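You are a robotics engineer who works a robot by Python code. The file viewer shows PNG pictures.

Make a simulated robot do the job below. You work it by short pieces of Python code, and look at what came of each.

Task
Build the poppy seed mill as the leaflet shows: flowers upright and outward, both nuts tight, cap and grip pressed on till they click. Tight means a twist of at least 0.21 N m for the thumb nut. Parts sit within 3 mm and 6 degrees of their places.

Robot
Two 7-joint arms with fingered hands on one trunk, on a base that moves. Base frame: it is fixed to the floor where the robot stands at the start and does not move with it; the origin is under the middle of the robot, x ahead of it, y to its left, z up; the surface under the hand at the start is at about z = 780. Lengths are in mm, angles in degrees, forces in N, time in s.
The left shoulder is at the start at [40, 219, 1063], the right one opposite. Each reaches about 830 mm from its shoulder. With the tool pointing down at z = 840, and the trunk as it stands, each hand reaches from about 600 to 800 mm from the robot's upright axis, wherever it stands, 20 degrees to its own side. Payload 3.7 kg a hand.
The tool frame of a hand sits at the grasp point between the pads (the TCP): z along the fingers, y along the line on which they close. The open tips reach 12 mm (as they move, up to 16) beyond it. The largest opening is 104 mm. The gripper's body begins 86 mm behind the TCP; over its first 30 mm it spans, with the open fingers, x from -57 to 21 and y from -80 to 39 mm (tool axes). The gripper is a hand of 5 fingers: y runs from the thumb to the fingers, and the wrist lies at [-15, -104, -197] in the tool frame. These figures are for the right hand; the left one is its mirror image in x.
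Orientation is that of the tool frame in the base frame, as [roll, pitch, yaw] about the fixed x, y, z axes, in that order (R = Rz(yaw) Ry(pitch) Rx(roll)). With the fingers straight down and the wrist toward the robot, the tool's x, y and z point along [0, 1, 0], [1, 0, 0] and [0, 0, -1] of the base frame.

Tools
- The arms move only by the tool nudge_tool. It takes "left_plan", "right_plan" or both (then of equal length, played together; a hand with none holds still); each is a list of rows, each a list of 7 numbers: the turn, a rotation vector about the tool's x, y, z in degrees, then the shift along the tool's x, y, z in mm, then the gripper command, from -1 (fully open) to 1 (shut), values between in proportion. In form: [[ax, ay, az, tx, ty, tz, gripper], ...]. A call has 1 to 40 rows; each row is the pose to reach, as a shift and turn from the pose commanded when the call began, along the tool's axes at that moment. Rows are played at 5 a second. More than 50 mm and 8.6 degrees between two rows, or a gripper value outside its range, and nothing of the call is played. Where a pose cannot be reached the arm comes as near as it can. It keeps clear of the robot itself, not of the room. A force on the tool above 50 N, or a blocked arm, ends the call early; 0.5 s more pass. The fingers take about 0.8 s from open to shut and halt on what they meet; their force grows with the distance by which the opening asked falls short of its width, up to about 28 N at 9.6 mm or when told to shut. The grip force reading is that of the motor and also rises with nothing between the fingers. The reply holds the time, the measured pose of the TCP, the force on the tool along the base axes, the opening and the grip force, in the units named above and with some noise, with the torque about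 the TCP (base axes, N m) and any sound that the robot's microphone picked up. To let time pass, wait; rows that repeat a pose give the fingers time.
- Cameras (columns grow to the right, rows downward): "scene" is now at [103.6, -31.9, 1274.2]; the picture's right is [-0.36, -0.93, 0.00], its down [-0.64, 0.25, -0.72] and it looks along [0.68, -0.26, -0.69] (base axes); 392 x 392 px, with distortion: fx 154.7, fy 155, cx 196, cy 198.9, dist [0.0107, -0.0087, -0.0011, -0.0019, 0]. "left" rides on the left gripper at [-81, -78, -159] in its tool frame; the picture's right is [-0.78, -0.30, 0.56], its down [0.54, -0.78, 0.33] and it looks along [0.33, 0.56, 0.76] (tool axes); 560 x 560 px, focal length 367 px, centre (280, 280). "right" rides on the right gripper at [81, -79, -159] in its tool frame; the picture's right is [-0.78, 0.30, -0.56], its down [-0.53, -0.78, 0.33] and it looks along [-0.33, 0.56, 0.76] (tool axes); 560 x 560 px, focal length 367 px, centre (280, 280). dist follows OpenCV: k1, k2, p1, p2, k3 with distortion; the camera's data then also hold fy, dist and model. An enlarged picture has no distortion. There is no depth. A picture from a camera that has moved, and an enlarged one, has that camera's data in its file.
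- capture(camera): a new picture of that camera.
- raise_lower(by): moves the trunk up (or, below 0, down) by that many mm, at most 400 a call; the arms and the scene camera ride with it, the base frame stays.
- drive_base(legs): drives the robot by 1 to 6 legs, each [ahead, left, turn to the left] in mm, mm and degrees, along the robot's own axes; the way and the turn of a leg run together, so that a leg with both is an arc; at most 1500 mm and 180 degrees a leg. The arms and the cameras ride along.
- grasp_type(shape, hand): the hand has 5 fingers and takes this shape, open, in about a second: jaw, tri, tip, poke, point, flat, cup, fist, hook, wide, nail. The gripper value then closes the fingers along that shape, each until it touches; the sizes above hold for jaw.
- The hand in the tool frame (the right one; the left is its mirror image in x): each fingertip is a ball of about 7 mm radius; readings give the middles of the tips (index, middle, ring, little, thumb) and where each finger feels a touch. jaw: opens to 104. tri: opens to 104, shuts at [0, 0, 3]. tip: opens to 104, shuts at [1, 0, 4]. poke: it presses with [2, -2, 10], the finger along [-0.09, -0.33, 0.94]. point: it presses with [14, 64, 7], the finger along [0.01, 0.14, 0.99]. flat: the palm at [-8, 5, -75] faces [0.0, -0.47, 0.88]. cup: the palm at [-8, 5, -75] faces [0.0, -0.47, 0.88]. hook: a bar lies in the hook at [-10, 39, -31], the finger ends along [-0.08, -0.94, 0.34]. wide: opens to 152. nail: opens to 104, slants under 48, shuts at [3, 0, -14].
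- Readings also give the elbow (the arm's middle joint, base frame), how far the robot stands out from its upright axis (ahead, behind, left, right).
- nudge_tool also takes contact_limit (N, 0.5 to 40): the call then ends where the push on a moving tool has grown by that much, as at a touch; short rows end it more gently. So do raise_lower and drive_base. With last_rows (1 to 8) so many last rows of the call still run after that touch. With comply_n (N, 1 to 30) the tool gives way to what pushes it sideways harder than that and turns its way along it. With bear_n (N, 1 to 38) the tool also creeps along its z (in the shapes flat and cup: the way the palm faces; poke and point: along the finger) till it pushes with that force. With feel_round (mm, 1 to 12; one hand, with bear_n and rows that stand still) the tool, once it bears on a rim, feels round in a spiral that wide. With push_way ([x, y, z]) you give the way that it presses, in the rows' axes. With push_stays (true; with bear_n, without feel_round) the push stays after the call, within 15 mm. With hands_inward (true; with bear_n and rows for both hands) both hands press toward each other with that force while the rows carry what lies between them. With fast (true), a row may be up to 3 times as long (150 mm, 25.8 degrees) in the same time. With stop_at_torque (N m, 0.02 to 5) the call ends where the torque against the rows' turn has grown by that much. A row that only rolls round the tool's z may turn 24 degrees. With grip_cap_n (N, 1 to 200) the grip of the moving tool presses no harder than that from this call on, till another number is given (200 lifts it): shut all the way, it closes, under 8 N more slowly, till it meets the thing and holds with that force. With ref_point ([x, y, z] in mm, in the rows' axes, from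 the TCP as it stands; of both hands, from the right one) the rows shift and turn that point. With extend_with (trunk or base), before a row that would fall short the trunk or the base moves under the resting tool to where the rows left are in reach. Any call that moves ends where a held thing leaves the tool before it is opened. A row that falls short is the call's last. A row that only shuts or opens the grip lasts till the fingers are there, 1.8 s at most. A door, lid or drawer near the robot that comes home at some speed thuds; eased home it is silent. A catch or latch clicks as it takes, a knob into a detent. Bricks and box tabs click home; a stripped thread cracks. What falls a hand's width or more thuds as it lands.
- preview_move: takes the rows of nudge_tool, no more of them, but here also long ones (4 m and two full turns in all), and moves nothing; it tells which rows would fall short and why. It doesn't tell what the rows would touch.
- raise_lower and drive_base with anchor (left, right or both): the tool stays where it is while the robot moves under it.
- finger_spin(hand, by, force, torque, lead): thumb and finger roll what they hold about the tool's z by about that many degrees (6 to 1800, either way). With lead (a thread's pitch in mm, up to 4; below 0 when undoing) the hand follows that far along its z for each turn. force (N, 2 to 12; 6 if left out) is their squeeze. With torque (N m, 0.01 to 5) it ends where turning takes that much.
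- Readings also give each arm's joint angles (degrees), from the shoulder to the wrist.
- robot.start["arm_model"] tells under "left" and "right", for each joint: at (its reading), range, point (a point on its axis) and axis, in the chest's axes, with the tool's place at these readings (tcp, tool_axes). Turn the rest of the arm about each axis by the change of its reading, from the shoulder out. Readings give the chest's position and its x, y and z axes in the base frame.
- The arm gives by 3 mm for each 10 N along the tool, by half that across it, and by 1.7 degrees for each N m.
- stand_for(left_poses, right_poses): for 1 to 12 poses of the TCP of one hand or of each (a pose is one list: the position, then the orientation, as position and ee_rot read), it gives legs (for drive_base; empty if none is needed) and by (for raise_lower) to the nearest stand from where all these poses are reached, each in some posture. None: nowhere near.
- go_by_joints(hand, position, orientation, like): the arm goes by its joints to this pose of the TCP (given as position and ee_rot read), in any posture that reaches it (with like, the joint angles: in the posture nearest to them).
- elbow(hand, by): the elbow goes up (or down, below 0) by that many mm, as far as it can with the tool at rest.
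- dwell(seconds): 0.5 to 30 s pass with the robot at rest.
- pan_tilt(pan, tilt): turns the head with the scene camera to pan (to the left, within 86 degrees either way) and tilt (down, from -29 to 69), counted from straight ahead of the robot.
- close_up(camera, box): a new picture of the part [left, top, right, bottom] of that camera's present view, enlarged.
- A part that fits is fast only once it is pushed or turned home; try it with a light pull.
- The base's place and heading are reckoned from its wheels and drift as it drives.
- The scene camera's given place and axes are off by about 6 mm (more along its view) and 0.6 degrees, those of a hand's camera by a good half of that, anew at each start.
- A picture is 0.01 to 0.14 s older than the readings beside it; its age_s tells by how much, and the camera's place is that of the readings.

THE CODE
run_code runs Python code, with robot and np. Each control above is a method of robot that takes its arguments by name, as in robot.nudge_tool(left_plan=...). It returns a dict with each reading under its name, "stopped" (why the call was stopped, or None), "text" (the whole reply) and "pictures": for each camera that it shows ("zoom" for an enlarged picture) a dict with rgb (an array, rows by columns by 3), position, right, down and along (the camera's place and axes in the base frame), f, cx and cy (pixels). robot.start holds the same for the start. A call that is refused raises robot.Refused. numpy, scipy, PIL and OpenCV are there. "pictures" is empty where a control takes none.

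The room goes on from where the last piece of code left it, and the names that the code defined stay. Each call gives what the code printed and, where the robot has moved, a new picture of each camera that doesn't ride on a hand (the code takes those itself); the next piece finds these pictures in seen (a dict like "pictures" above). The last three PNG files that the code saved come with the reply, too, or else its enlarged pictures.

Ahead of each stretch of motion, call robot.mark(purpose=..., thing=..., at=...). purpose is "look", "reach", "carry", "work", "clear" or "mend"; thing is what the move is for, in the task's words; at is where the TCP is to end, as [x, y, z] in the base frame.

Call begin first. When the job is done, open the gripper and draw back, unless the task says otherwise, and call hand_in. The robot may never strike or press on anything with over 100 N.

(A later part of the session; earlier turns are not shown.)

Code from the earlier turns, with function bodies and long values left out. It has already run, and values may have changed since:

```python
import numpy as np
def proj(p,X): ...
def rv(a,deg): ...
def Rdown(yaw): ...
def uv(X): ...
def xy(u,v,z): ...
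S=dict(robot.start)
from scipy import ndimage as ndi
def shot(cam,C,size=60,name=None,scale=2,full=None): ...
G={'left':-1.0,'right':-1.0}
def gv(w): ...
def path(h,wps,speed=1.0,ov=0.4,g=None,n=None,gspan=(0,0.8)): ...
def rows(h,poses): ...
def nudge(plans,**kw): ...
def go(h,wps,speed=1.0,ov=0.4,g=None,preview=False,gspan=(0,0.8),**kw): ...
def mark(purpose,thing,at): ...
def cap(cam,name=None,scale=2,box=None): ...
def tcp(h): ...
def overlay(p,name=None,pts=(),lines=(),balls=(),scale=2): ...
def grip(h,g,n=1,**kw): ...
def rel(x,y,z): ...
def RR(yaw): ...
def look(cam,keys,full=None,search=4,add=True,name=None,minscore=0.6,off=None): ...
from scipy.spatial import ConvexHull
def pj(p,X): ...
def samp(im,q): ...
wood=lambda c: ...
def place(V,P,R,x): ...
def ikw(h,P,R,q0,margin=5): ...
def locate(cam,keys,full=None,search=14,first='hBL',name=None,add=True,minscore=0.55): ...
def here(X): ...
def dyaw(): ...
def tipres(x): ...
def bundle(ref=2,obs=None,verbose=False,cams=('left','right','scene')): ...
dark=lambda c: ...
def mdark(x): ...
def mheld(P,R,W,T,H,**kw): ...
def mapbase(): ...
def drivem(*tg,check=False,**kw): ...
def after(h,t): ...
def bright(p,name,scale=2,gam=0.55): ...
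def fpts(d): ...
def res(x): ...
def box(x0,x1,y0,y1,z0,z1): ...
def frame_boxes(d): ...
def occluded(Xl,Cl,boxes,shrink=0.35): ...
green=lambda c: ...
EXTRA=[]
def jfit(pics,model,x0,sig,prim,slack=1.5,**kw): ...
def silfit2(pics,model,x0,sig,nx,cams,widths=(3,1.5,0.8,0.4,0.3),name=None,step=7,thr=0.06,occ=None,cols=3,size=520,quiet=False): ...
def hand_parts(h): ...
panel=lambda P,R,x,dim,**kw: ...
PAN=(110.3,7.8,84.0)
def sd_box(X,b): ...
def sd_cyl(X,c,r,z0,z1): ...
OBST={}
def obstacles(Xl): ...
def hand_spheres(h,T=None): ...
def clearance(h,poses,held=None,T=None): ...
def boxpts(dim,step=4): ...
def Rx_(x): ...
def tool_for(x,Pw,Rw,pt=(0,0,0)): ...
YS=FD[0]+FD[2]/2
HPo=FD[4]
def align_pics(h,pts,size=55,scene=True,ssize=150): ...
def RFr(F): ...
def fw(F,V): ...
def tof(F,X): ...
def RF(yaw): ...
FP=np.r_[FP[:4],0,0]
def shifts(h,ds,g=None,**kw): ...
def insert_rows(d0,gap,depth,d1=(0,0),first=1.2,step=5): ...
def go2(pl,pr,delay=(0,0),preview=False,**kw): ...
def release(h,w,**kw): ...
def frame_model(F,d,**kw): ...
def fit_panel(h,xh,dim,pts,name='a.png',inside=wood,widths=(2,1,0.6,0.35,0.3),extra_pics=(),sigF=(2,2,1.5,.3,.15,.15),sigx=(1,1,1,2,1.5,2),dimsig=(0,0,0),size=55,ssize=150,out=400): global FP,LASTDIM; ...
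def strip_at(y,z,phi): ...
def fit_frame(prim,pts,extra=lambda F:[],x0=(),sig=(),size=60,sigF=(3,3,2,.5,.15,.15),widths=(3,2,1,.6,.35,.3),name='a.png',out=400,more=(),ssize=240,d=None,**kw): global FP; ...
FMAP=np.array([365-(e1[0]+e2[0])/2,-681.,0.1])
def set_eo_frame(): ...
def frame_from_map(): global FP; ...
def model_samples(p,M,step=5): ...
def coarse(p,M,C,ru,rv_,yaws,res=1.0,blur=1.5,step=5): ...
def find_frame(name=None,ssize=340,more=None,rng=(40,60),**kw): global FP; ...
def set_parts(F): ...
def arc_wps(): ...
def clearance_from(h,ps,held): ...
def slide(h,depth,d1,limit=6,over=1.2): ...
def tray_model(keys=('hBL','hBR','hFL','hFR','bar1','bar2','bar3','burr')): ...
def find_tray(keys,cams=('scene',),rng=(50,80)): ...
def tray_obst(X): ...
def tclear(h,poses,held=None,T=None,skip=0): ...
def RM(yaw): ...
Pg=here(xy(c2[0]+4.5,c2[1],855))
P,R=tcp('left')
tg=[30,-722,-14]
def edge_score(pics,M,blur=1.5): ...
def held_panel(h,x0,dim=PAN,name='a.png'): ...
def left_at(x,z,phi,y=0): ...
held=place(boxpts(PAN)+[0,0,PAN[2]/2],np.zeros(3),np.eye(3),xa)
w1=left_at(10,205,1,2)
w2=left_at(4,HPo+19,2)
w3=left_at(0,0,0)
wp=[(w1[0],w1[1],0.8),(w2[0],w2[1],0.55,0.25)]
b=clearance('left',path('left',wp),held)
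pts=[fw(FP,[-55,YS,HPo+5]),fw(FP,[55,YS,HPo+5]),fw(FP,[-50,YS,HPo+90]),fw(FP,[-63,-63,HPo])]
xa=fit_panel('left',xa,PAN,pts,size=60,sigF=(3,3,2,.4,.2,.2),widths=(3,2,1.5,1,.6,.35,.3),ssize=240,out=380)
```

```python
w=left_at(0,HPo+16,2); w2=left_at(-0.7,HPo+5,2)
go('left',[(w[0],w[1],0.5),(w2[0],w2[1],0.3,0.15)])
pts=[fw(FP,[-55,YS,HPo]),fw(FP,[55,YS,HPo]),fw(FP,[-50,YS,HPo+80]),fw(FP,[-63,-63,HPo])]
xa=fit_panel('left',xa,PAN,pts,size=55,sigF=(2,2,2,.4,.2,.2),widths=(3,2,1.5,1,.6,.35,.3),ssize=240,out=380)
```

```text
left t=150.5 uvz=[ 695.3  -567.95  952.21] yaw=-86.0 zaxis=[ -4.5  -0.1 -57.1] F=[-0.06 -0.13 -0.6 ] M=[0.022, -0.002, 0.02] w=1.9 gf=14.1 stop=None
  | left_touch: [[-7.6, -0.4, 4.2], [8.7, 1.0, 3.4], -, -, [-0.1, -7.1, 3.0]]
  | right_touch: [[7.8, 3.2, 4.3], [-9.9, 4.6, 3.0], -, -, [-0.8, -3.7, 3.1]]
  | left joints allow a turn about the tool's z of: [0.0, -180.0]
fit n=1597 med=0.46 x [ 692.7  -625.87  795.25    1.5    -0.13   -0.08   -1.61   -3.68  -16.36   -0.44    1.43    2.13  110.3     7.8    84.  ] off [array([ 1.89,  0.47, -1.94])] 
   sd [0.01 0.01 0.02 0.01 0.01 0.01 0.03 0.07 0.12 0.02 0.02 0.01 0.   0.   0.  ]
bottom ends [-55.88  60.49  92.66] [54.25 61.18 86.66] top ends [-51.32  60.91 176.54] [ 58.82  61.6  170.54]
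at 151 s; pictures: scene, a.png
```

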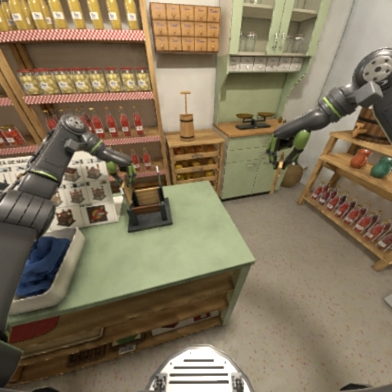

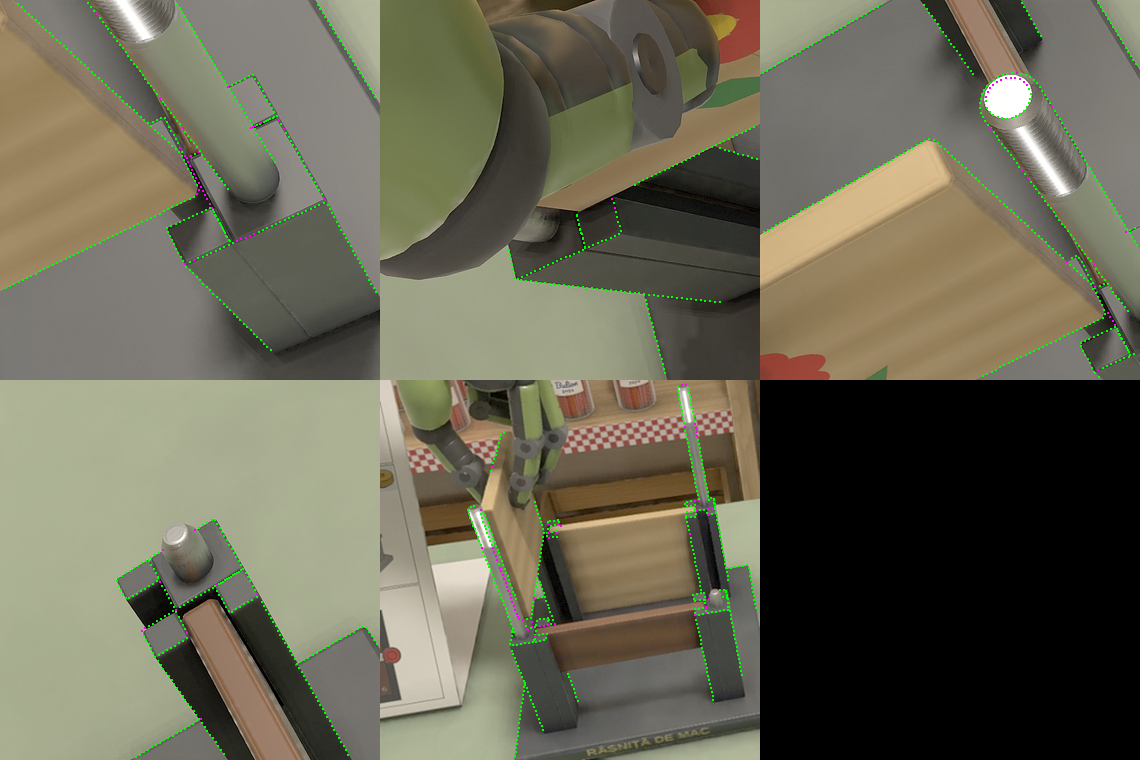

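```python
def poses(h,ps,**kw): return nudge({h:rows(h,[(p[0],p[1],G[h]) for p in ps])},**kw)
poses('left',[left_at(-0.8,89.7,3.1)]*2+[left_at(-0.8,z,3.1) for z in (88.5,87.3,86.1,85.3)]+[left_at(-0.1,85.2,3.1),left_at(0.45,85.2,3.1)],contact_limit=2.5)
xa=fit_panel('left',xa,PAN,pts,size=55,sigF=(2,2,2,.4,.2,.2),widths=(3,2,1.5,1,.6,.35,.3),ssize=240,out=300)
```

```text
left t=152.3 uvz=[ 695.17 -569.09  949.84] yaw=-86.4 zaxis=[ -4.7  -0.1 -57.1] F=[-1.21  0.07  0.  ] M=[0.004, -0.009, 0.04] w=1.9 gf=13.9 stop=stopped in row 6 (left hand): the force on the tool changed by as much as was asked; the commanded pose now lies on the row's line, as far along as the tool got
  | left_touch: [[-7.8, 0.2, 3.7], [9.2, 1.0, 3.0], -, -, [-0.1, -6.9, 3.1]]
  | right_touch: [[7.8, 4.0, 3.3], [-9.9, 5.3, 3.4], -, -, [-1.3, -3.4, 3.3]]
  | left joints allow a turn about the tool's z of: [0.0, -180.0]
  | stopped in row 6 (left hand): the force on the tool changed by as much as was asked; the commanded pose now lies on the row's line, as far along as the tool got
fit n=1611 med=0.49 x [ 692.14 -625.63  796.17    1.65   -0.18    0.13   -2.11   -3.79  -16.54   -0.67    2.38    1.87  110.3     7.8    84.  ] off [array([ 1.61,  0.05, -2.13])] 
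   sd [0.01 0.01 0.02 0.01 0.01 0.01 0.03 0.06 0.12 0.02 0.02 0.02 0.   0.   0.  ]
bottom ends [-54.76  59.11  88.73] [55.46 59.34 84.48] top ends [-51.52  59.77 172.67] [ 58.7   59.99 168.41]
at 152 s; pictures: scene, a.png
```

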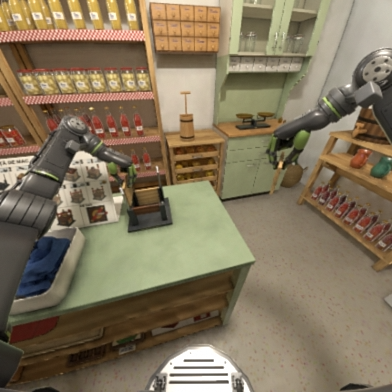

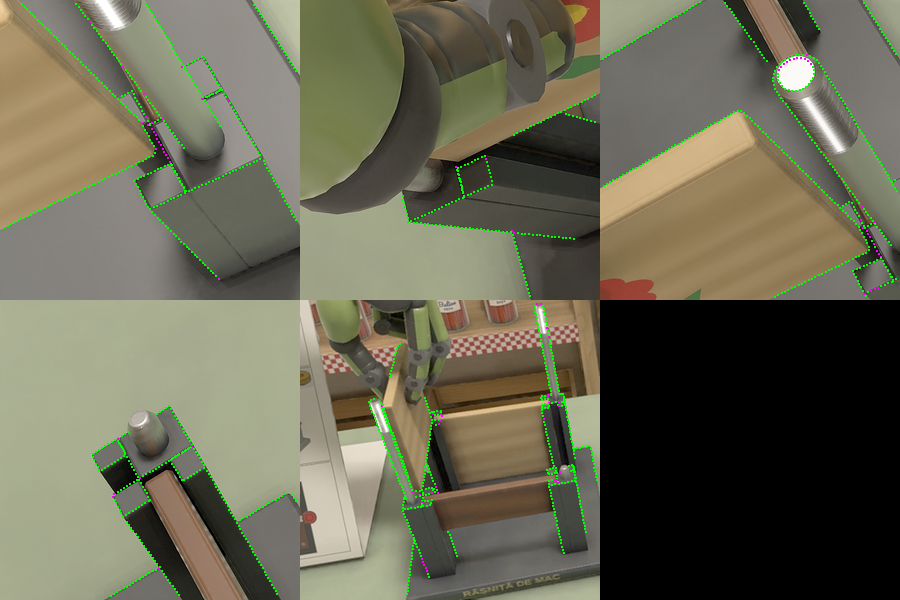

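```python
shifts('left',[[-0.3,0.3,0],[-0.5,0.6,-0.1],[-0.5,0.9,-0.3],[-0.5,1.0,-0.6],[-0.5,1.0,-1.2],[-0.3,0.9,-2.0],[0,0.9,-2.6]],contact_limit=3)
xa=fit_panel('left',xa,PAN,pts,size=55,sigF=(2,2,2,.4,.2,.2),widths=(3,2,1.5,1,.6,.35,.3),ssize=240,out=300)
```

```text
left t=154.2 uvz=[ 696.26 -569.18  945.76] yaw=-86.5 zaxis=[ -4.6   0.  -57.1] F=[-0.24  0.34 -0.4 ] M=[0.009, 0.004, 0.0] w=1.9 gf=13.5 stop=None
  | left_touch: [[-8.3, -0.2, 4.2], [9.1, 1.5, 2.5], -, -, [-0.8, -7.1, 2.8]]
  | right_touch: [[9.8, 5.3, 3.7], [-10.0, 5.2, 3.9], -, -, [-1.1, -2.7, 3.0]]
  | left joints allow a turn about the tool's z of: [0.0, -180.0]
fit n=1599 med=0.45 x [ 693.08 -625.52  793.78    1.53   -0.03    0.03   -1.74   -3.81  -16.58   -0.46    1.51    1.91  110.3     7.8    84.  ] off [array([ 1.22,  0.06, -0.2 ])] 
   sd [0.01 0.01 0.02 0.01 0.01 0.01 0.02 0.06 0.12 0.02 0.02 0.02 0.   0.   0.  ]
bottom ends [-55.49  59.45  87.8 ] [54.65 59.58 81.84] top ends [-50.94  59.84 171.68] [ 59.2   59.97 165.71]
at 154 s; pictures: scene, a.png
```

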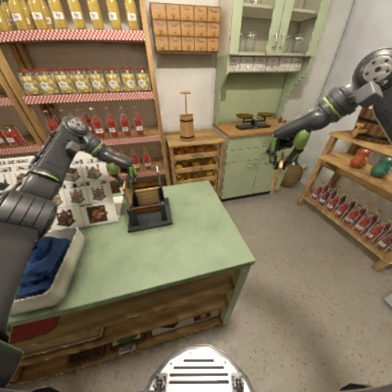

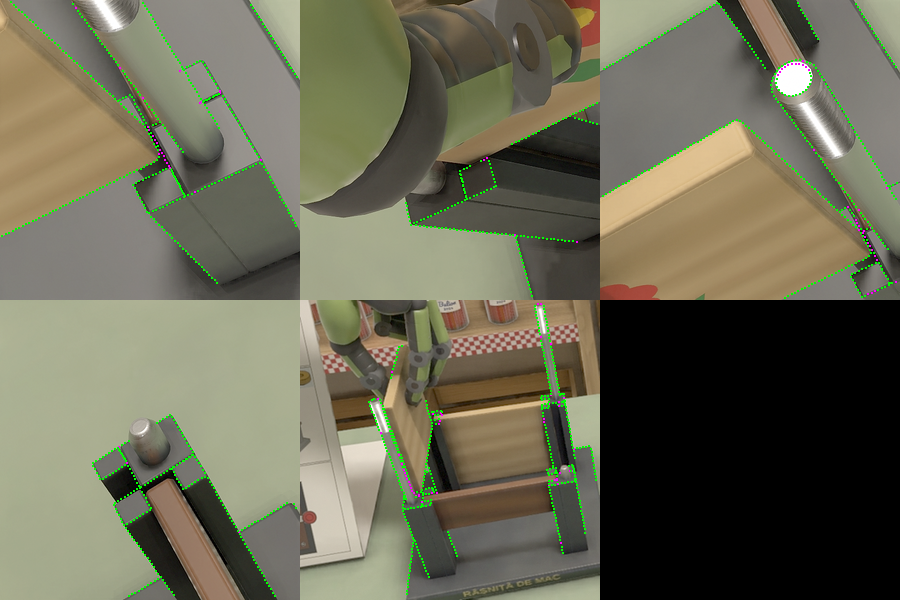

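```python
poses('left',[left_at(0.45,84.8,3.1,0.1)]*2+[left_at(0.45,81.6+0.96*ph-0.4*(3.1-ph),ph,0.1) for ph in (2.5,1.9,1.3,0.7,0.2,0)],contact_limit=2.5)
xa=fit_panel('left',xa,PAN,pts,size=55,sigF=(2,2,2,.4,.2,.2),widths=(3,2,1.5,1,.6,.35,.3),ssize=240,out=300)
```

```text
left t=156.2 uvz=[ 693.93 -568.62  943.74] yaw=-86.3 zaxis=[ -2.5   0.5 -57.2] F=[ 1.   -0.36  0.9 ] M=[-0.022, 0.002, 0.05] w=1.9 gf=14.3 stop=stopped in row 7 (left hand): the force on the tool changed by as much as was asked; the commanded pose now lies on the row's line, as far along as the tool got
  | left_touch: [[-8.1, 0.6, 4.2], [8.1, 0.7, 3.8], -, -, [-0.2, -7.3, 2.5]]
  | right_touch: [[9.4, 2.8, 4.1], [-9.0, 5.0, 3.8], -, -, [0.2, -4.0, 2.9]]
  | left joints allow a turn about the tool's z of: [10.0, -180.0]
  | stopped in row 7 (left hand): the force on the tool changed by as much as was asked; the commanded pose now lies on the row's line, as far along as the tool got
fit n=1528 med=0.46 x [ 692.65 -625.8   794.41    1.49   -0.08    0.05   -1.5    -4.19  -17.47   -1.32    0.54    2.57  110.3     7.8    84.  ] off [array([ 1.91,  0.54, -1.18])] 
   sd [0.01 0.02 0.03 0.01 0.01 0.01 0.03 0.07 0.13 0.02 0.02 0.02 0.   0.   0.  ]
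bottom ends [-56.08  60.37  84.84] [54.16 59.64 81.22] top ends [-53.32  61.33 168.79] [ 56.92  60.6  165.17]
at 156 s; pictures: scene, a.png
```

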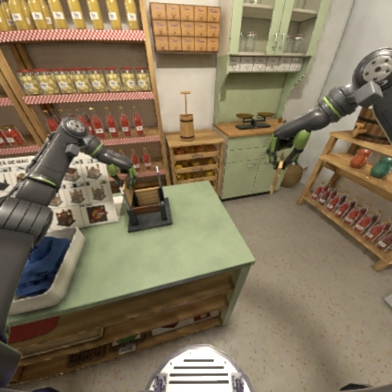

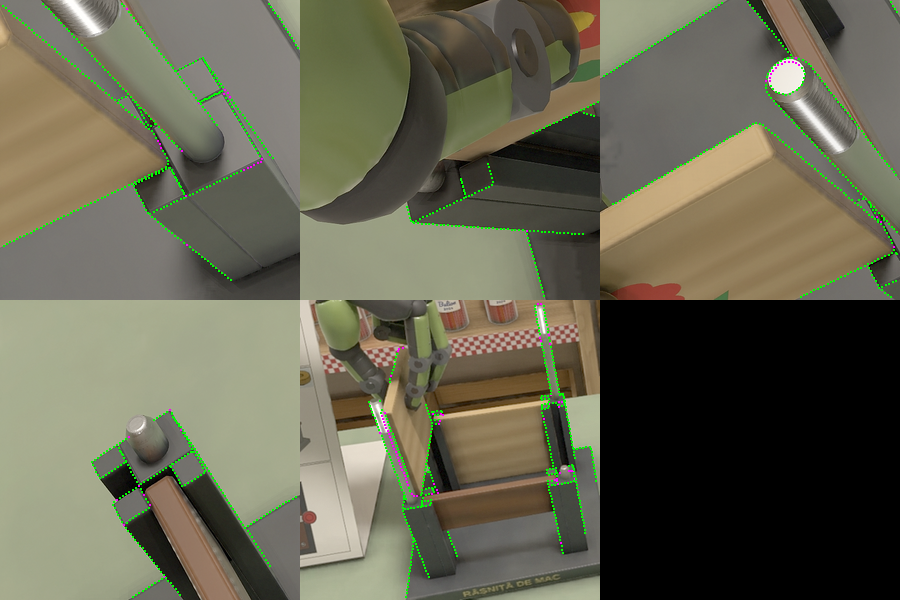

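```python
shifts('left',[[0.3,-0.1,1.0],[1.0,-0.2,1.3],[1.6,-0.2,1.2],[1.8,-0.2,0.8]]+[[1.8,-0.2,-z] for z in (0.2,1.2,2.4,3.6,4.8)],contact_limit=3)
xa=fit_panel('left',xa,PAN,pts,size=55,sigF=(2,2,2,.4,.2,.2),widths=(3,2,1.5,1,.6,.35,.3),ssize=240,out=300)
```

```text
left t=158.4 uvz=[ 694.63 -567.98  938.6 ] yaw=-86.3 zaxis=[ -2.5   0.5 -57.2] F=[-0.48  0.14 -1.  ] M=[-0.026, 0.011, 0.04] w=1.9 gf=14.8 stop=None
  | left_touch: [[-8.0, 0.8, 3.9], [7.8, 0.3, 4.2], -, -, [-0.5, -7.5, 3.3]]
  | right_touch: [[9.0, 4.1, 3.8], [-9.0, 5.4, 3.9], -, -, [0.1, -4.4, 2.2]]
  | left joints allow a turn about the tool's z of: [10.0, -190.0]
fit n=1468 med=0.48 x [ 692.82 -625.95  794.61    1.62   -0.09    0.04   -1.54   -3.92  -16.73   -1.49    0.61    2.2   110.3     7.8    84.  ] off [array([ 1.2 ,  0.5 , -0.97])] 
   sd [0.01 0.02 0.02 0.01 0.01 0.01 0.03 0.07 0.13 0.02 0.02 0.02 0.   0.   0.  ]
bottom ends [-55.35  60.28  78.71] [54.89 60.18 75.21] top ends [-52.69  61.53 162.66] [ 57.56  61.44 159.16]
at 158 s; pictures: scene, a.png
```

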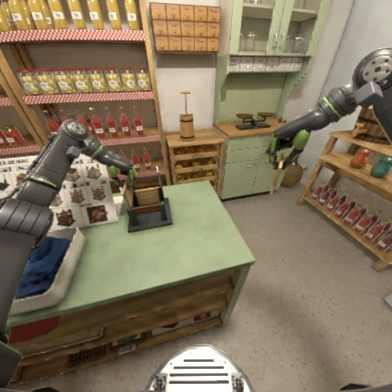

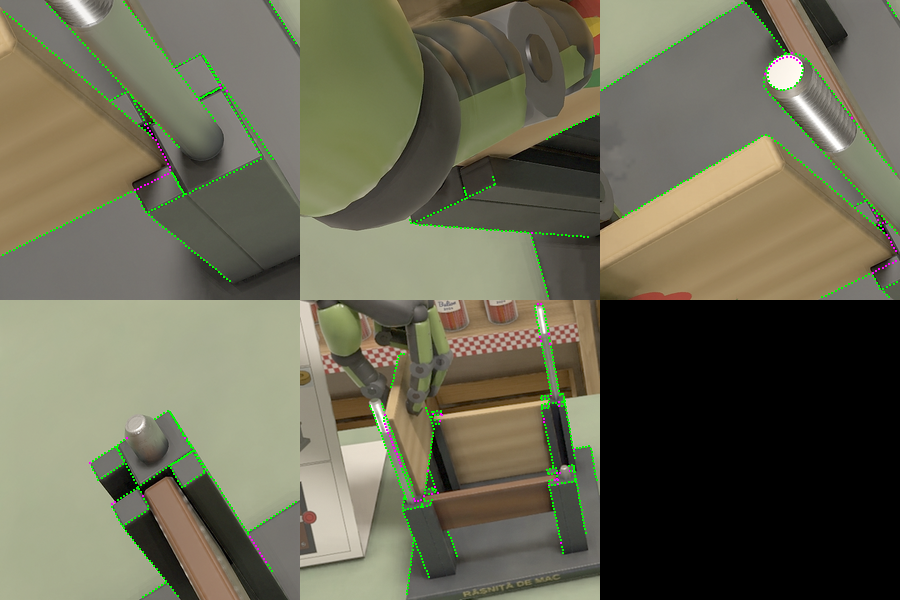

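```python
ps=[left_at(0,75,1.2,0.1),left_at(0.15,72,0.6,0.15),left_at(0.25,68,0,0.2)]+[left_at(0.3,z,0,0.2) for z in list(np.arange(63,3,-4.9))+[2,0.5,-0.6,-1.2]]
P0_=tcp('left')[0]; poses('left',ps,contact_limit=6); print('went',uv(tcp('left')[0]-P0_))
pz=shot('scene',fw(FP,[0,0,70]),200); bright(pz,'a.png',1.5,0.7)
```

```text
left t=162.7 uvz=[ 692.4  -569.21  863.29] yaw=-86.3 zaxis=[ -0.7   1.3 -57.3] F=[-3.26  0.67  1.7 ] M=[0.011, 0.026, -0.02] w=1.7 gf=14.2 stop=None
  | left_touch: [[-6.9, 0.8, 4.4], [8.9, 1.7, 4.4], -, -, [-0.7, -7.1, 3.0]]
  | right_touch: [[9.5, 5.0, 3.4], [-9.6, 4.8, 3.9], -, -, [0.2, -3.9, 2.6]]
  | left joints allow a turn about the tool's z of: [20.0, -190.0]
went [ -2.23  -1.23 -75.31]
at 163 s; pictures: scene, a.png
```

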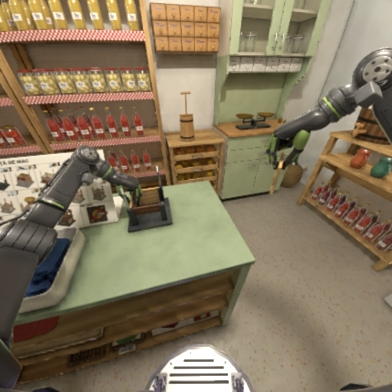

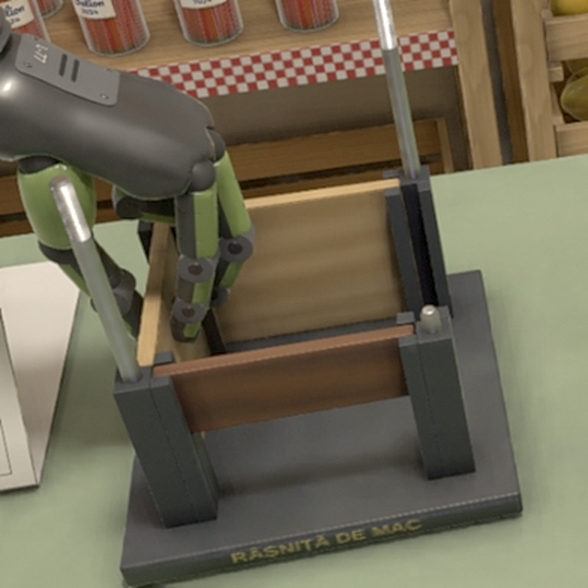

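```python
release('left',30,thing='left flower panel')
P,R=tcp('left'); wp=[(P+[0,0,150],R,0.8),(rel(470,280,1050),RR(-15),1,0.35)]
clearance('left',path('left',wp)); mark('clear','left flower panel',wp[-1][0]); go('left',wp,g=gv(44))
EXTRA.append(box(-55.2,55.2,56.2,64,0,84)); OBST['leftp']=lambda X:sd_box(X,box(-55.2,55.2,56.2,64,0,84))
tg=[42,-612,13]; mark('carry','right flower panel',after('right',tg)); drivem(tg)
find_frame('b.png',more=set_parts,rng=(20,24))
xc=held_panel('right',[-6,0,-13,0,0,0])
```

```text
left t=164.2 uvz=[ 694.1  -568.48  862.  ] yaw=-86.2 zaxis=[ -0.7   1.3 -57.3] F=[-0.2   0.78  0.4 ] M=[-0.035, 0.008, 0.04] w=30.2 gf=0.1 stop=None
  | left_mean force: [-0.54, 0.48, 0.35]
  | right_mean force: [-0.07, -0.15, -0.69]
  | right_touch: [[10.1, 4.4, 3.7], [-8.9, 5.2, 4.1], -, -, [-0.2, -4.0, 3.8]]
  | left joints allow a turn about the tool's z of: [20.0, -190.0]
clearance {('hand', 'rodFL'): (36.1, 11), ('hand', 'posts'): (16.8, 1), ('hand', 'leaflet'): (39.4, 1), ('hand', 'rear'): (18.5, 1)}
left t=168.0 uvz=[ 568.93 -527.63 1049.01] yaw=-27.3 zaxis=[  0.1   0.2 -57.3] F=[0.09 0.04 0.6 ] M=[0.008, 0.035, 0.02] w=42.8 gf=0.0 stop=None
  | right_touch: [[9.6, 4.2, 4.8], [-8.0, 4.8, 4.3], -, -, [1.0, -2.9, 3.9]]
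  | left joints allow a turn about the tool's z of: [110.0, -140.0]
legs [[7.2, 97.9, 26.8]] umax 44
-> [  38.2  -612.51   14.17] t 170.2 stopped None
  | right_touch: [[10.5, 4.2, 3.8], [-7.6, 4.8, 3.5], -, -, [1.7, -3.1, 3.5]]
coarse [0.73 0.   4.   1.  ]
coarse [ 0.84 -0.5  -1.   -0.5 ]
fit n=605 med=0.35 x [ 693.09 -622.21  794.79    2.08    0.03   -0.  ] off [] 
   sd [0.27 0.04 0.19 0.03 0.03 0.05]
base on map [  39.18 -611.22   13.77]
start (np.float64(0.7979128740817799), array([ -5.58,   1.22, -13.  ,  -1.  ,  -1.5 ,   0.  ]))
fit n=339 med=0.39 x [ -5.41   2.14 -15.29   0.42  -0.67  -1.76] off [array([-5.07,  0.16,  0.05])] 
   sd [0.08 0.18 0.33 0.06 0.05 0.03]
at 170 s; pictures: scene, b.png, a.png
```

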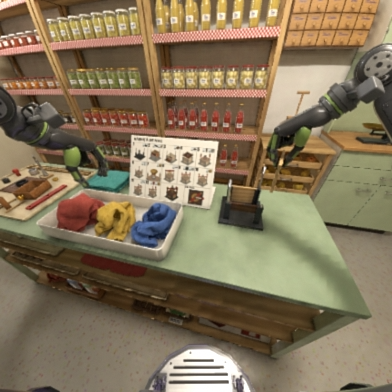

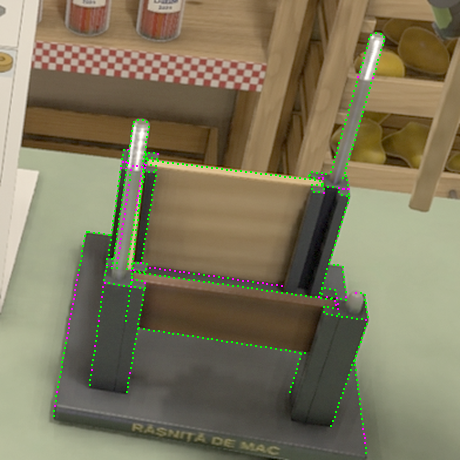

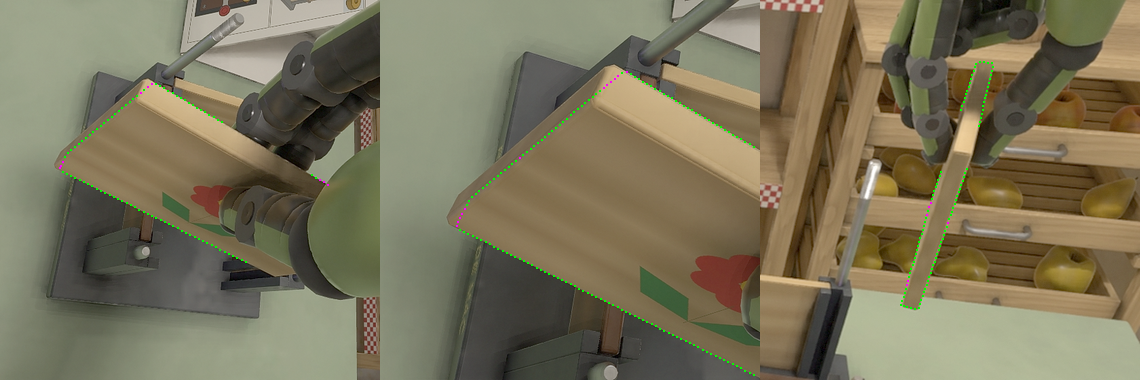

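```python
def refit_held(h,x0,dim=PAN,name='a.png'):
    P,R=tcp(h); HP=hand_parts(h); sx=1 if h=='right' else -1; full=cap(h); c=proj(full,P+R@[sx*10,0,30])[0]
    pics=[cap(h,box=[c[0]-125,c[1]-125,c[0]+125,c[1]+125]),shot(h,place(np.array([[sx*45,0,45.]]),P,R,x0)[0],75,full=full),shot('scene',P+[0,0,-30],150)]
    return jfit(pics,lambda x:[panel(P,R,x,dim,inside=wood)]+HP,x0,[1.5,1.5,1,2,2,2],h,name=name,widths=(1.5,1,.6,.35),size=380)
xc=refit_held('right',xc+[3.3,0,0,0,0,0])
pz=shot('scene',fw(FP,[60,0,40]),100); overlay(pz,'b.png',lines=[[fw(FP,[56.2,-45,0]),fw(FP,[56.2,45,0])],[fw(FP,[56.2,-45,84]),fw(FP,[56.2,45,84])]],scale=2.5)
```

```text
fit n=351 med=0.27 x [ -2.55   1.64 -16.02   0.3   -0.76  -1.75] off [array([-3.53,  0.17, -0.05])] 
   sd [0.07 0.19 0.34 0.06 0.03 0.02]
at 170 s; pictures: a.png, b.png
```

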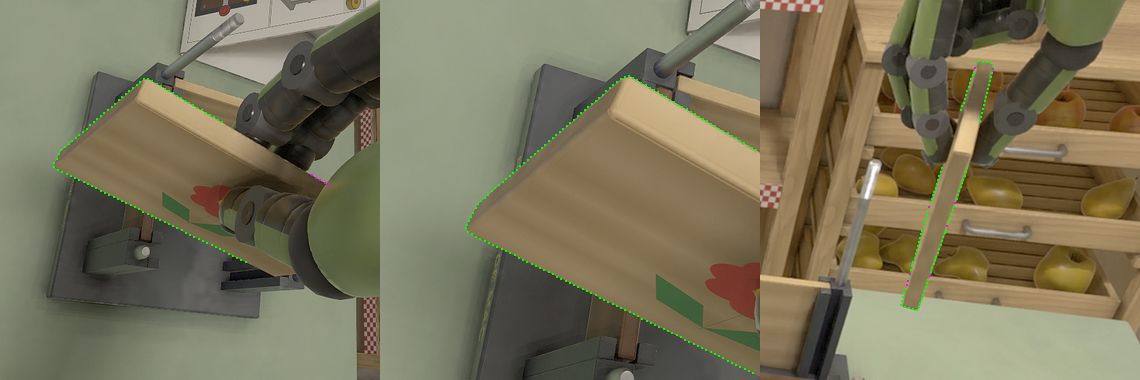

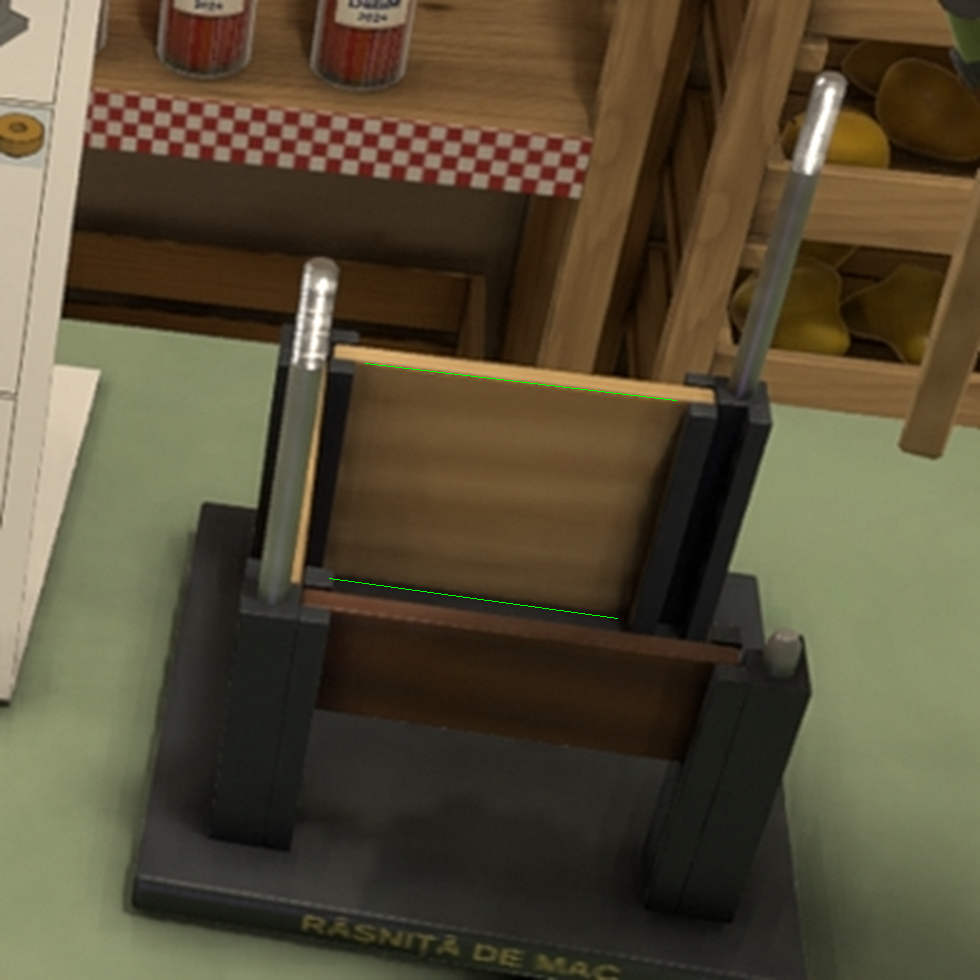

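```python
def right_at(x,z,phi,y=0): return tool_for(xc,fw(FP,[x,-YS+y,z]),RFr(FP)@rv([0,1,0],phi)@Rdown(90),(0,0,PAN[2]))
held=place(boxpts(PAN)+[0,0,PAN[2]/2],np.zeros(3),np.eye(3),xc)
w1=right_at(-14,205,-1,-2); w2=right_at(-5,HPo+19,-2.5); w3=right_at(0,0,0)
wp=[(w1[0],w1[1],0.8),(w2[0],w2[1],0.55,0.25)]
b=clearance('right',path('right',wp),held); go('right',wp+[w3],preview=True); assert all(v[0]>4 for v in b.values())
clearance_from('right',path('right',wp+[w3])[-3:],None)
mark('carry','right flower panel',w3[0]); go('right',wp)
pts=[fw(FP,[-55,-YS,HPo+5]),fw(FP,[55,-YS,HPo+5]),fw(FP,[-50,-YS,HPo+90]),fw(FP,[-63,63,HPo])]
xc=fit_panel('right',xc,PAN,pts,size=60,sigF=(3,3,2,.4,.2,.2),widths=(4,3,2,1.5,1,.6,.35,.3),ssize=240,out=380)
```

```text
clearance {('part', 'rodBR'): (9.1, 10), ('part', 'posts'): (6.3, 10), ('part', 'strip'): (16.8, 10), ('part', 'rear'): (23.3, 10), ('hand', 'rodBR'): (34.2, 10)}
13 every row is in reach
right fingertips at the last pose, as now bent (base frame): [[394.0, -875.0, 859.0], [411.0, -881.0, 859.0], [422.0, -901.0, 929.0], [433.0, -906.0, 933.0], [396.0, -894.0, 859.0]]
clearance {('hand', 'rodBR'): (0.7, 2), ('hand', 'posts'): (16.1, 2), ('hand', 'strip'): (34.3, 1), ('hand', 'rear'): (20.4, 2)}
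right t=172.6 uvz=[ 683.45 -682.7   966.52] yaw=90.2 zaxis=[  1.8   0.6 -57.3] F=[ 0.93 -0.18 -0.8 ] M=[0.017, -0.015, 0.02] w=0.0 gf=16.5 stop=None
  | right_touch: [[9.5, 4.6, 4.7], [-7.9, 5.0, 4.2], -, -, [0.9, -2.6, 4.3]]
  | right joints allow a turn about the tool's z of: [200.0, -30.0]
fit n=1261 med=0.38 x [ 694.12 -619.08  795.13    2.02    0.12    0.25   -3.45    2.3   -15.06    0.62    0.23   -2.83  110.3     7.8    84.  ] off [array([-1.74, -3.23, -0.23])] 
   sd [0.01 0.02 0.03 0.01 0.01 0.01 0.03 0.07 0.12 0.02 0.02 0.02 0.   0.   0.  ]
bottom ends [ 47.48 -60.27 104.45] [-62.75 -62.26 100.94] top ends [ 44.8  -59.95 188.41] [-65.43 -61.93 184.9 ]
at 173 s; pictures: scene, a.png
```

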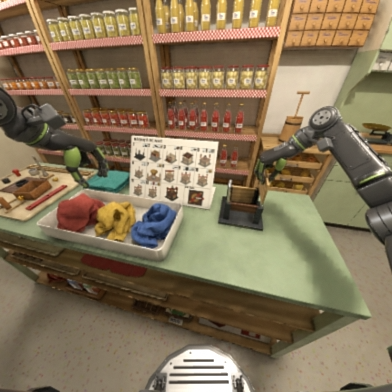

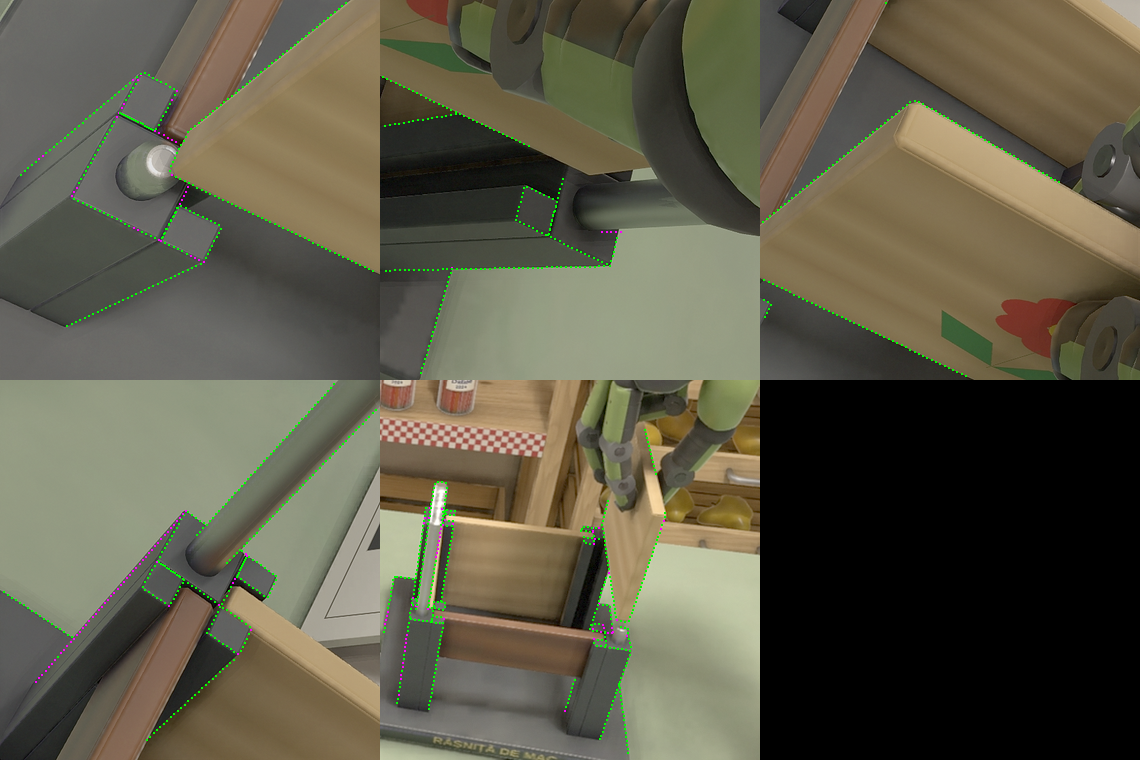

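```python
w=right_at(0,HPo+16,-2.5); w2=right_at(1.0,HPo+5,-2.5,-0.3)
go('right',[(w[0],w[1],0.5),(w2[0],w2[1],0.3,0.15)])
pts=[fw(FP,[-55,-YS,HPo]),fw(FP,[55,-YS,HPo]),fw(FP,[-50,-YS,HPo+80]),fw(FP,[-63,63,HPo])]
xc=fit_panel('right',xc,PAN,pts,size=55,sigF=(2,2,2,.4,.2,.2),widths=(3,2,1.5,1,.6,.35,.3),ssize=240,out=300)
```

```text
right t=173.7 uvz=[ 692.33 -682.93  954.02] yaw=89.4 zaxis=[  2.6   0.7 -57.2] F=[ 0.66 -0.6   0.2 ] M=[-0.015, -0.017, -0.01] w=0.0 gf=15.4 stop=None
  | right_touch: [[9.8, 3.3, 3.9], [-8.9, 5.1, 4.0], -, -, [0.6, -2.8, 4.2]]
  | right joints allow a turn about the tool's z of: [190.0, -30.0]
fit n=1249 med=0.41 x [ 694.21 -620.73  794.75    1.9     0.01    0.14   -3.43    2.22  -15.24    0.61    0.26   -2.86  110.3     7.8    84.  ] off [array([-1.4 , -1.74, -0.07])] 
   sd [0.01 0.02 0.03 0.01 0.01 0.01 0.03 0.07 0.13 0.03 0.02 0.02 0.   0.   0.  ]
bottom ends [ 57.43 -59.91  93.18] [-52.76 -60.53  88.36] top ends [ 53.76 -59.87 177.1 ] [-56.43 -60.49 172.28]
at 174 s; pictures: scene, a.png
```

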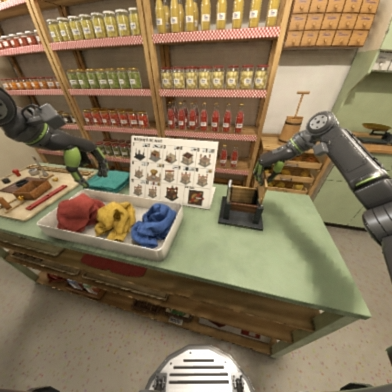

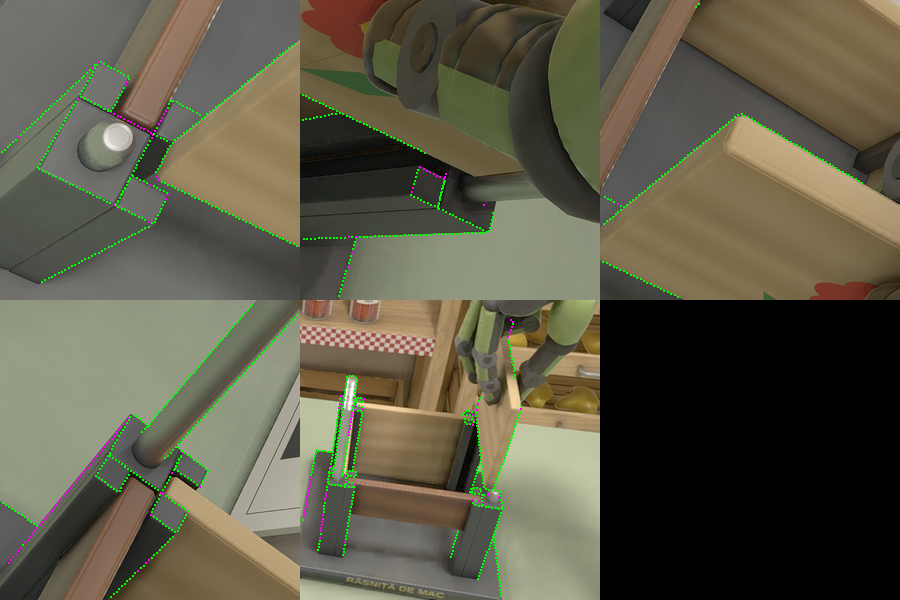

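```python
def cz(zc,ph): return zc+0.963*abs(ph)
ps=[right_at(1.5,cz(86.5,2.5),-2.5,-0.4),right_at(1.2,cz(85.3,2.5),-2.5,-0.4),right_at(1.2,cz(84.7,2.5),-2.5,-0.3),right_at(1.2,cz(84.3,2.5),-2.5,0),right_at(1.0,cz(83.6,2.5),-2.5,0.25),right_at(0.6,cz(82.7,2.5),-2.5,0.1),
    right_at(-0.3,cz(82.4,2.5),-2.5,0),right_at(-1.1,cz(82.2,2.5),-2.5,0)]+[right_at(-1.1,cz(z,ph),ph,0) for z,ph in ((82,-2.0),(81.7,-1.5),(81.2,-1.1),(80.5,-0.8),(79.5,-0.6),(78.3,-0.5))]
poses('right',ps,contact_limit=3.5)
xc=fit_panel('right',xc,PAN,pts,size=55,sigF=(2,2,2,.4,.2,.2),widths=(3,2,1.5,1,.6,.35,.3),ssize=240,out=300)
```

```text
right t=177.0 uvz=[ 689.72 -683.55  942.51] yaw=88.9 zaxis=[  0.4   0.5 -57.3] F=[ 0.7  0.7 -0.7] M=[-0.015, -0.017, 0.03] w=0.0 gf=16.0 stop=None
  | right_touch: [[10.0, 4.4, 3.2], [-9.0, 4.9, 4.2], -, -, [1.4, -3.8, 4.7]]
  | right joints allow a turn about the tool's z of: [190.0, -30.0]
fit n=1131 med=0.44 x [ 694.66 -621.16  795.58    2.01    0.17    0.34   -2.6     2.18  -15.11    0.2    -2.54   -2.97  110.3     7.8    84.  ] off [array([-2.88, -1.13, -0.31])] 
   sd [0.01 0.02 0.03 0.01 0.01 0.02 0.03 0.08 0.14 0.03 0.02 0.02 0.   0.   0.  ]
bottom ends [ 54.84 -60.11  81.46] [-55.28 -59.79  75.24] top ends [ 50.11 -60.2  165.33] [-60.02 -59.88 159.11]
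at 177 s; pictures: scene, a.png
```

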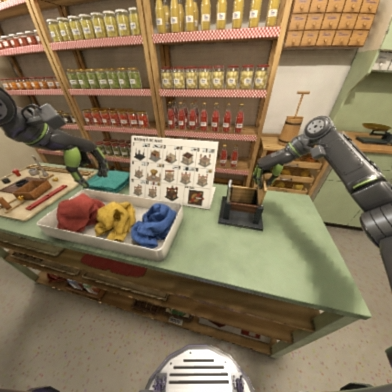

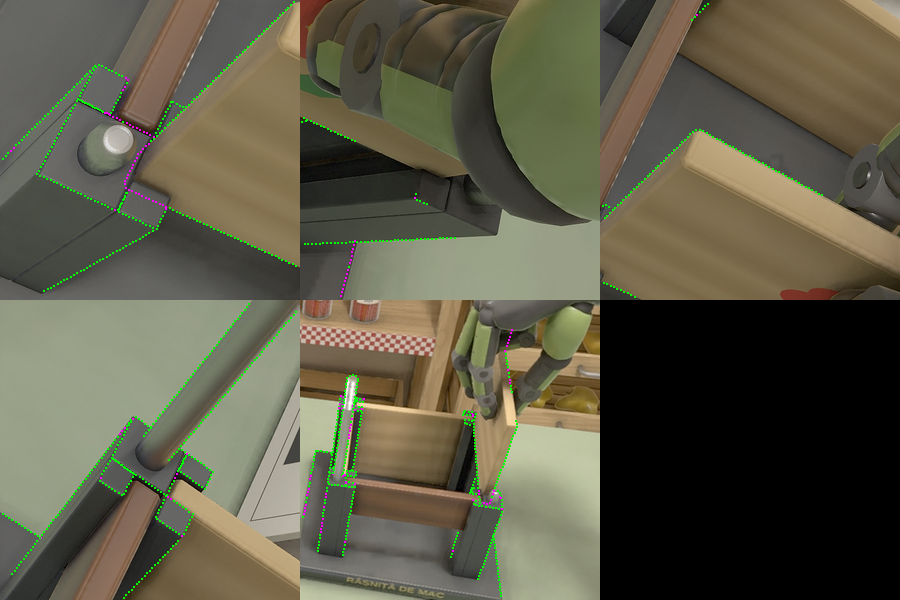

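```python
P0_=tcp('right')[0]
ds=[[1.3,0,-0.5],[2.6,0,-1.5],[3.5,0,-3.5],[4,0,-7]]+[[4.2,-0.15,-z] for z in list(np.arange(11,74,4.8))+[75.5,77.5,78.8,79.5]]
shifts('right',ds,contact_limit=6); print('went',uv(tcp('right')[0]-P0_))
pz=shot('scene',fw(FP,[0,0,90]),230); bright(pz,'a.png',2,0.7)
```

```text
right t=181.6 uvz=[ 693.46 -682.26  863.73] yaw=88.9 zaxis=[  0.3   0.5 -57.3] F=[-0.29  0.21 -0.3 ] M=[0.017, 0.039, 0.0] w=0.9 gf=15.6 stop=None
  | right_touch: [[10.1, 3.5, 3.8], [-7.3, 5.1, 3.6], -, -, [1.5, -2.9, 3.4]]
  | right joints allow a turn about the tool's z of: [200.0, -30.0]
went [  3.74   1.29 -78.78]
at 182 s; pictures: scene, a.png
```

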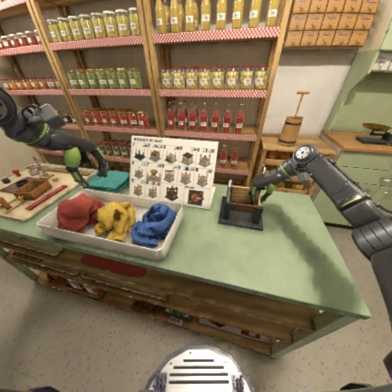

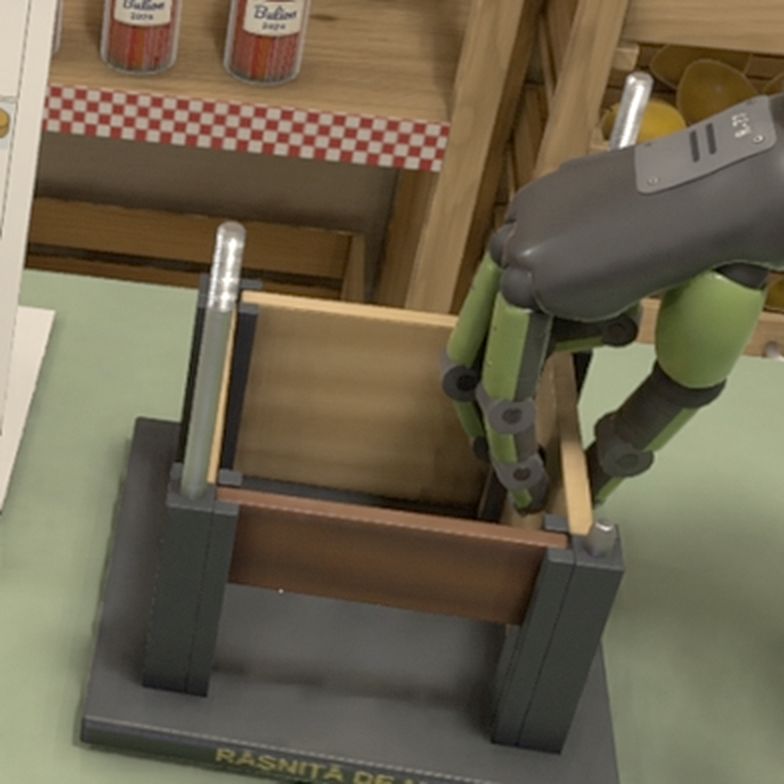

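```python
release('right',28,thing='right flower panel')
P,R=tcp('right'); wp=[(P+[0,0,150]+RFr(FP)@[-14,0,0],R,0.7),(rel(480,-200,1040),RR(70),1,0.35)]
clearance('right',path('right',wp)); mark('clear','right flower panel',wp[-1][0]); go('right',wp,g=gv(60))
EXTRA.append(box(-55.2,55.2,-64,-56.2,0,84)); OBST['rightp']=lambda X:sd_box(X,box(-55.2,55.2,-64,-56.2,0,84))
pz=shot('right',fw(FP,[0,0,60]),230); bright(pz,'b.png',1.3,0.7)
tg=[22,470,0]; mark('reach','drawer',after('right',tg)); drivem(tg)
find_tray(('hBL','hBR','hFL','hFR','bar1','bar3'))
D1=shot('scene',here(xy(600,385,805)),200); bright(D1,'a.png',3,0.8)
D2=shot('right',here(xy(600,385,805)),200); bright(D2,'c.png',2,0.8)
```

```text
right t=183.1 uvz=[ 694.31 -682.8   863.08] yaw=88.8 zaxis=[  0.4   0.5 -57.3] F=[-0.06 -0.67 -0.2 ] M=[0.039, -0.017, 0.03] w=28.1 gf=0.0 stop=None
  | left_mean force: [-0.19, -0.02, 0.0]
  | right_mean force: [0.09, -0.12, 0.4]
  | right joints allow a turn about the tool's z of: [200.0, -30.0]
clearance {('hand', 'rodBR'): (3.0, 1), ('hand', 'posts'): (18.0, 1), ('hand', 'strip'): (36.2, 3), ('hand', 'rear'): (22.3, 1)}
right t=185.9 uvz=[ 569.02 -663.51 1040.66] yaw=86.0 zaxis=[  0.    0.4 -57.3] F=[-0.34 -0.24 -0.1 ] M=[-0.013, 0.006, -0.05] w=59.6 gf=0.1 stop=None
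  | right joints allow a turn about the tool's z of: [200.0, -60.0]
legs [[112.8, 1078.1, -13.8]] umax 39
-> [ 22.85 458.43   0.17] t 191.8 stopped None
coarse [ 1.  -9.5 10.   1. ]
hBL scene d [ 0.38 -0.2   0.  ] 4.39 0.79
hBR scene d [ 0.26 -0.21  0.  ] 4.32 0.78
hFL scene d [ 0.32 -0.11  0.  ] 4.54 0.78
hFR scene d [ 0.49 -0.02  0.  ] 4.51 0.8
bar1 scene d [-0.   -0.35  0.  ] 4.26 0.79
bar3 scene d [ 0.2  -0.14  0.  ] 4.44 0.8
base on map [ 31.81 457.99  -0.78]
at 192 s; pictures: scene, b.png, a.png, c.png
```

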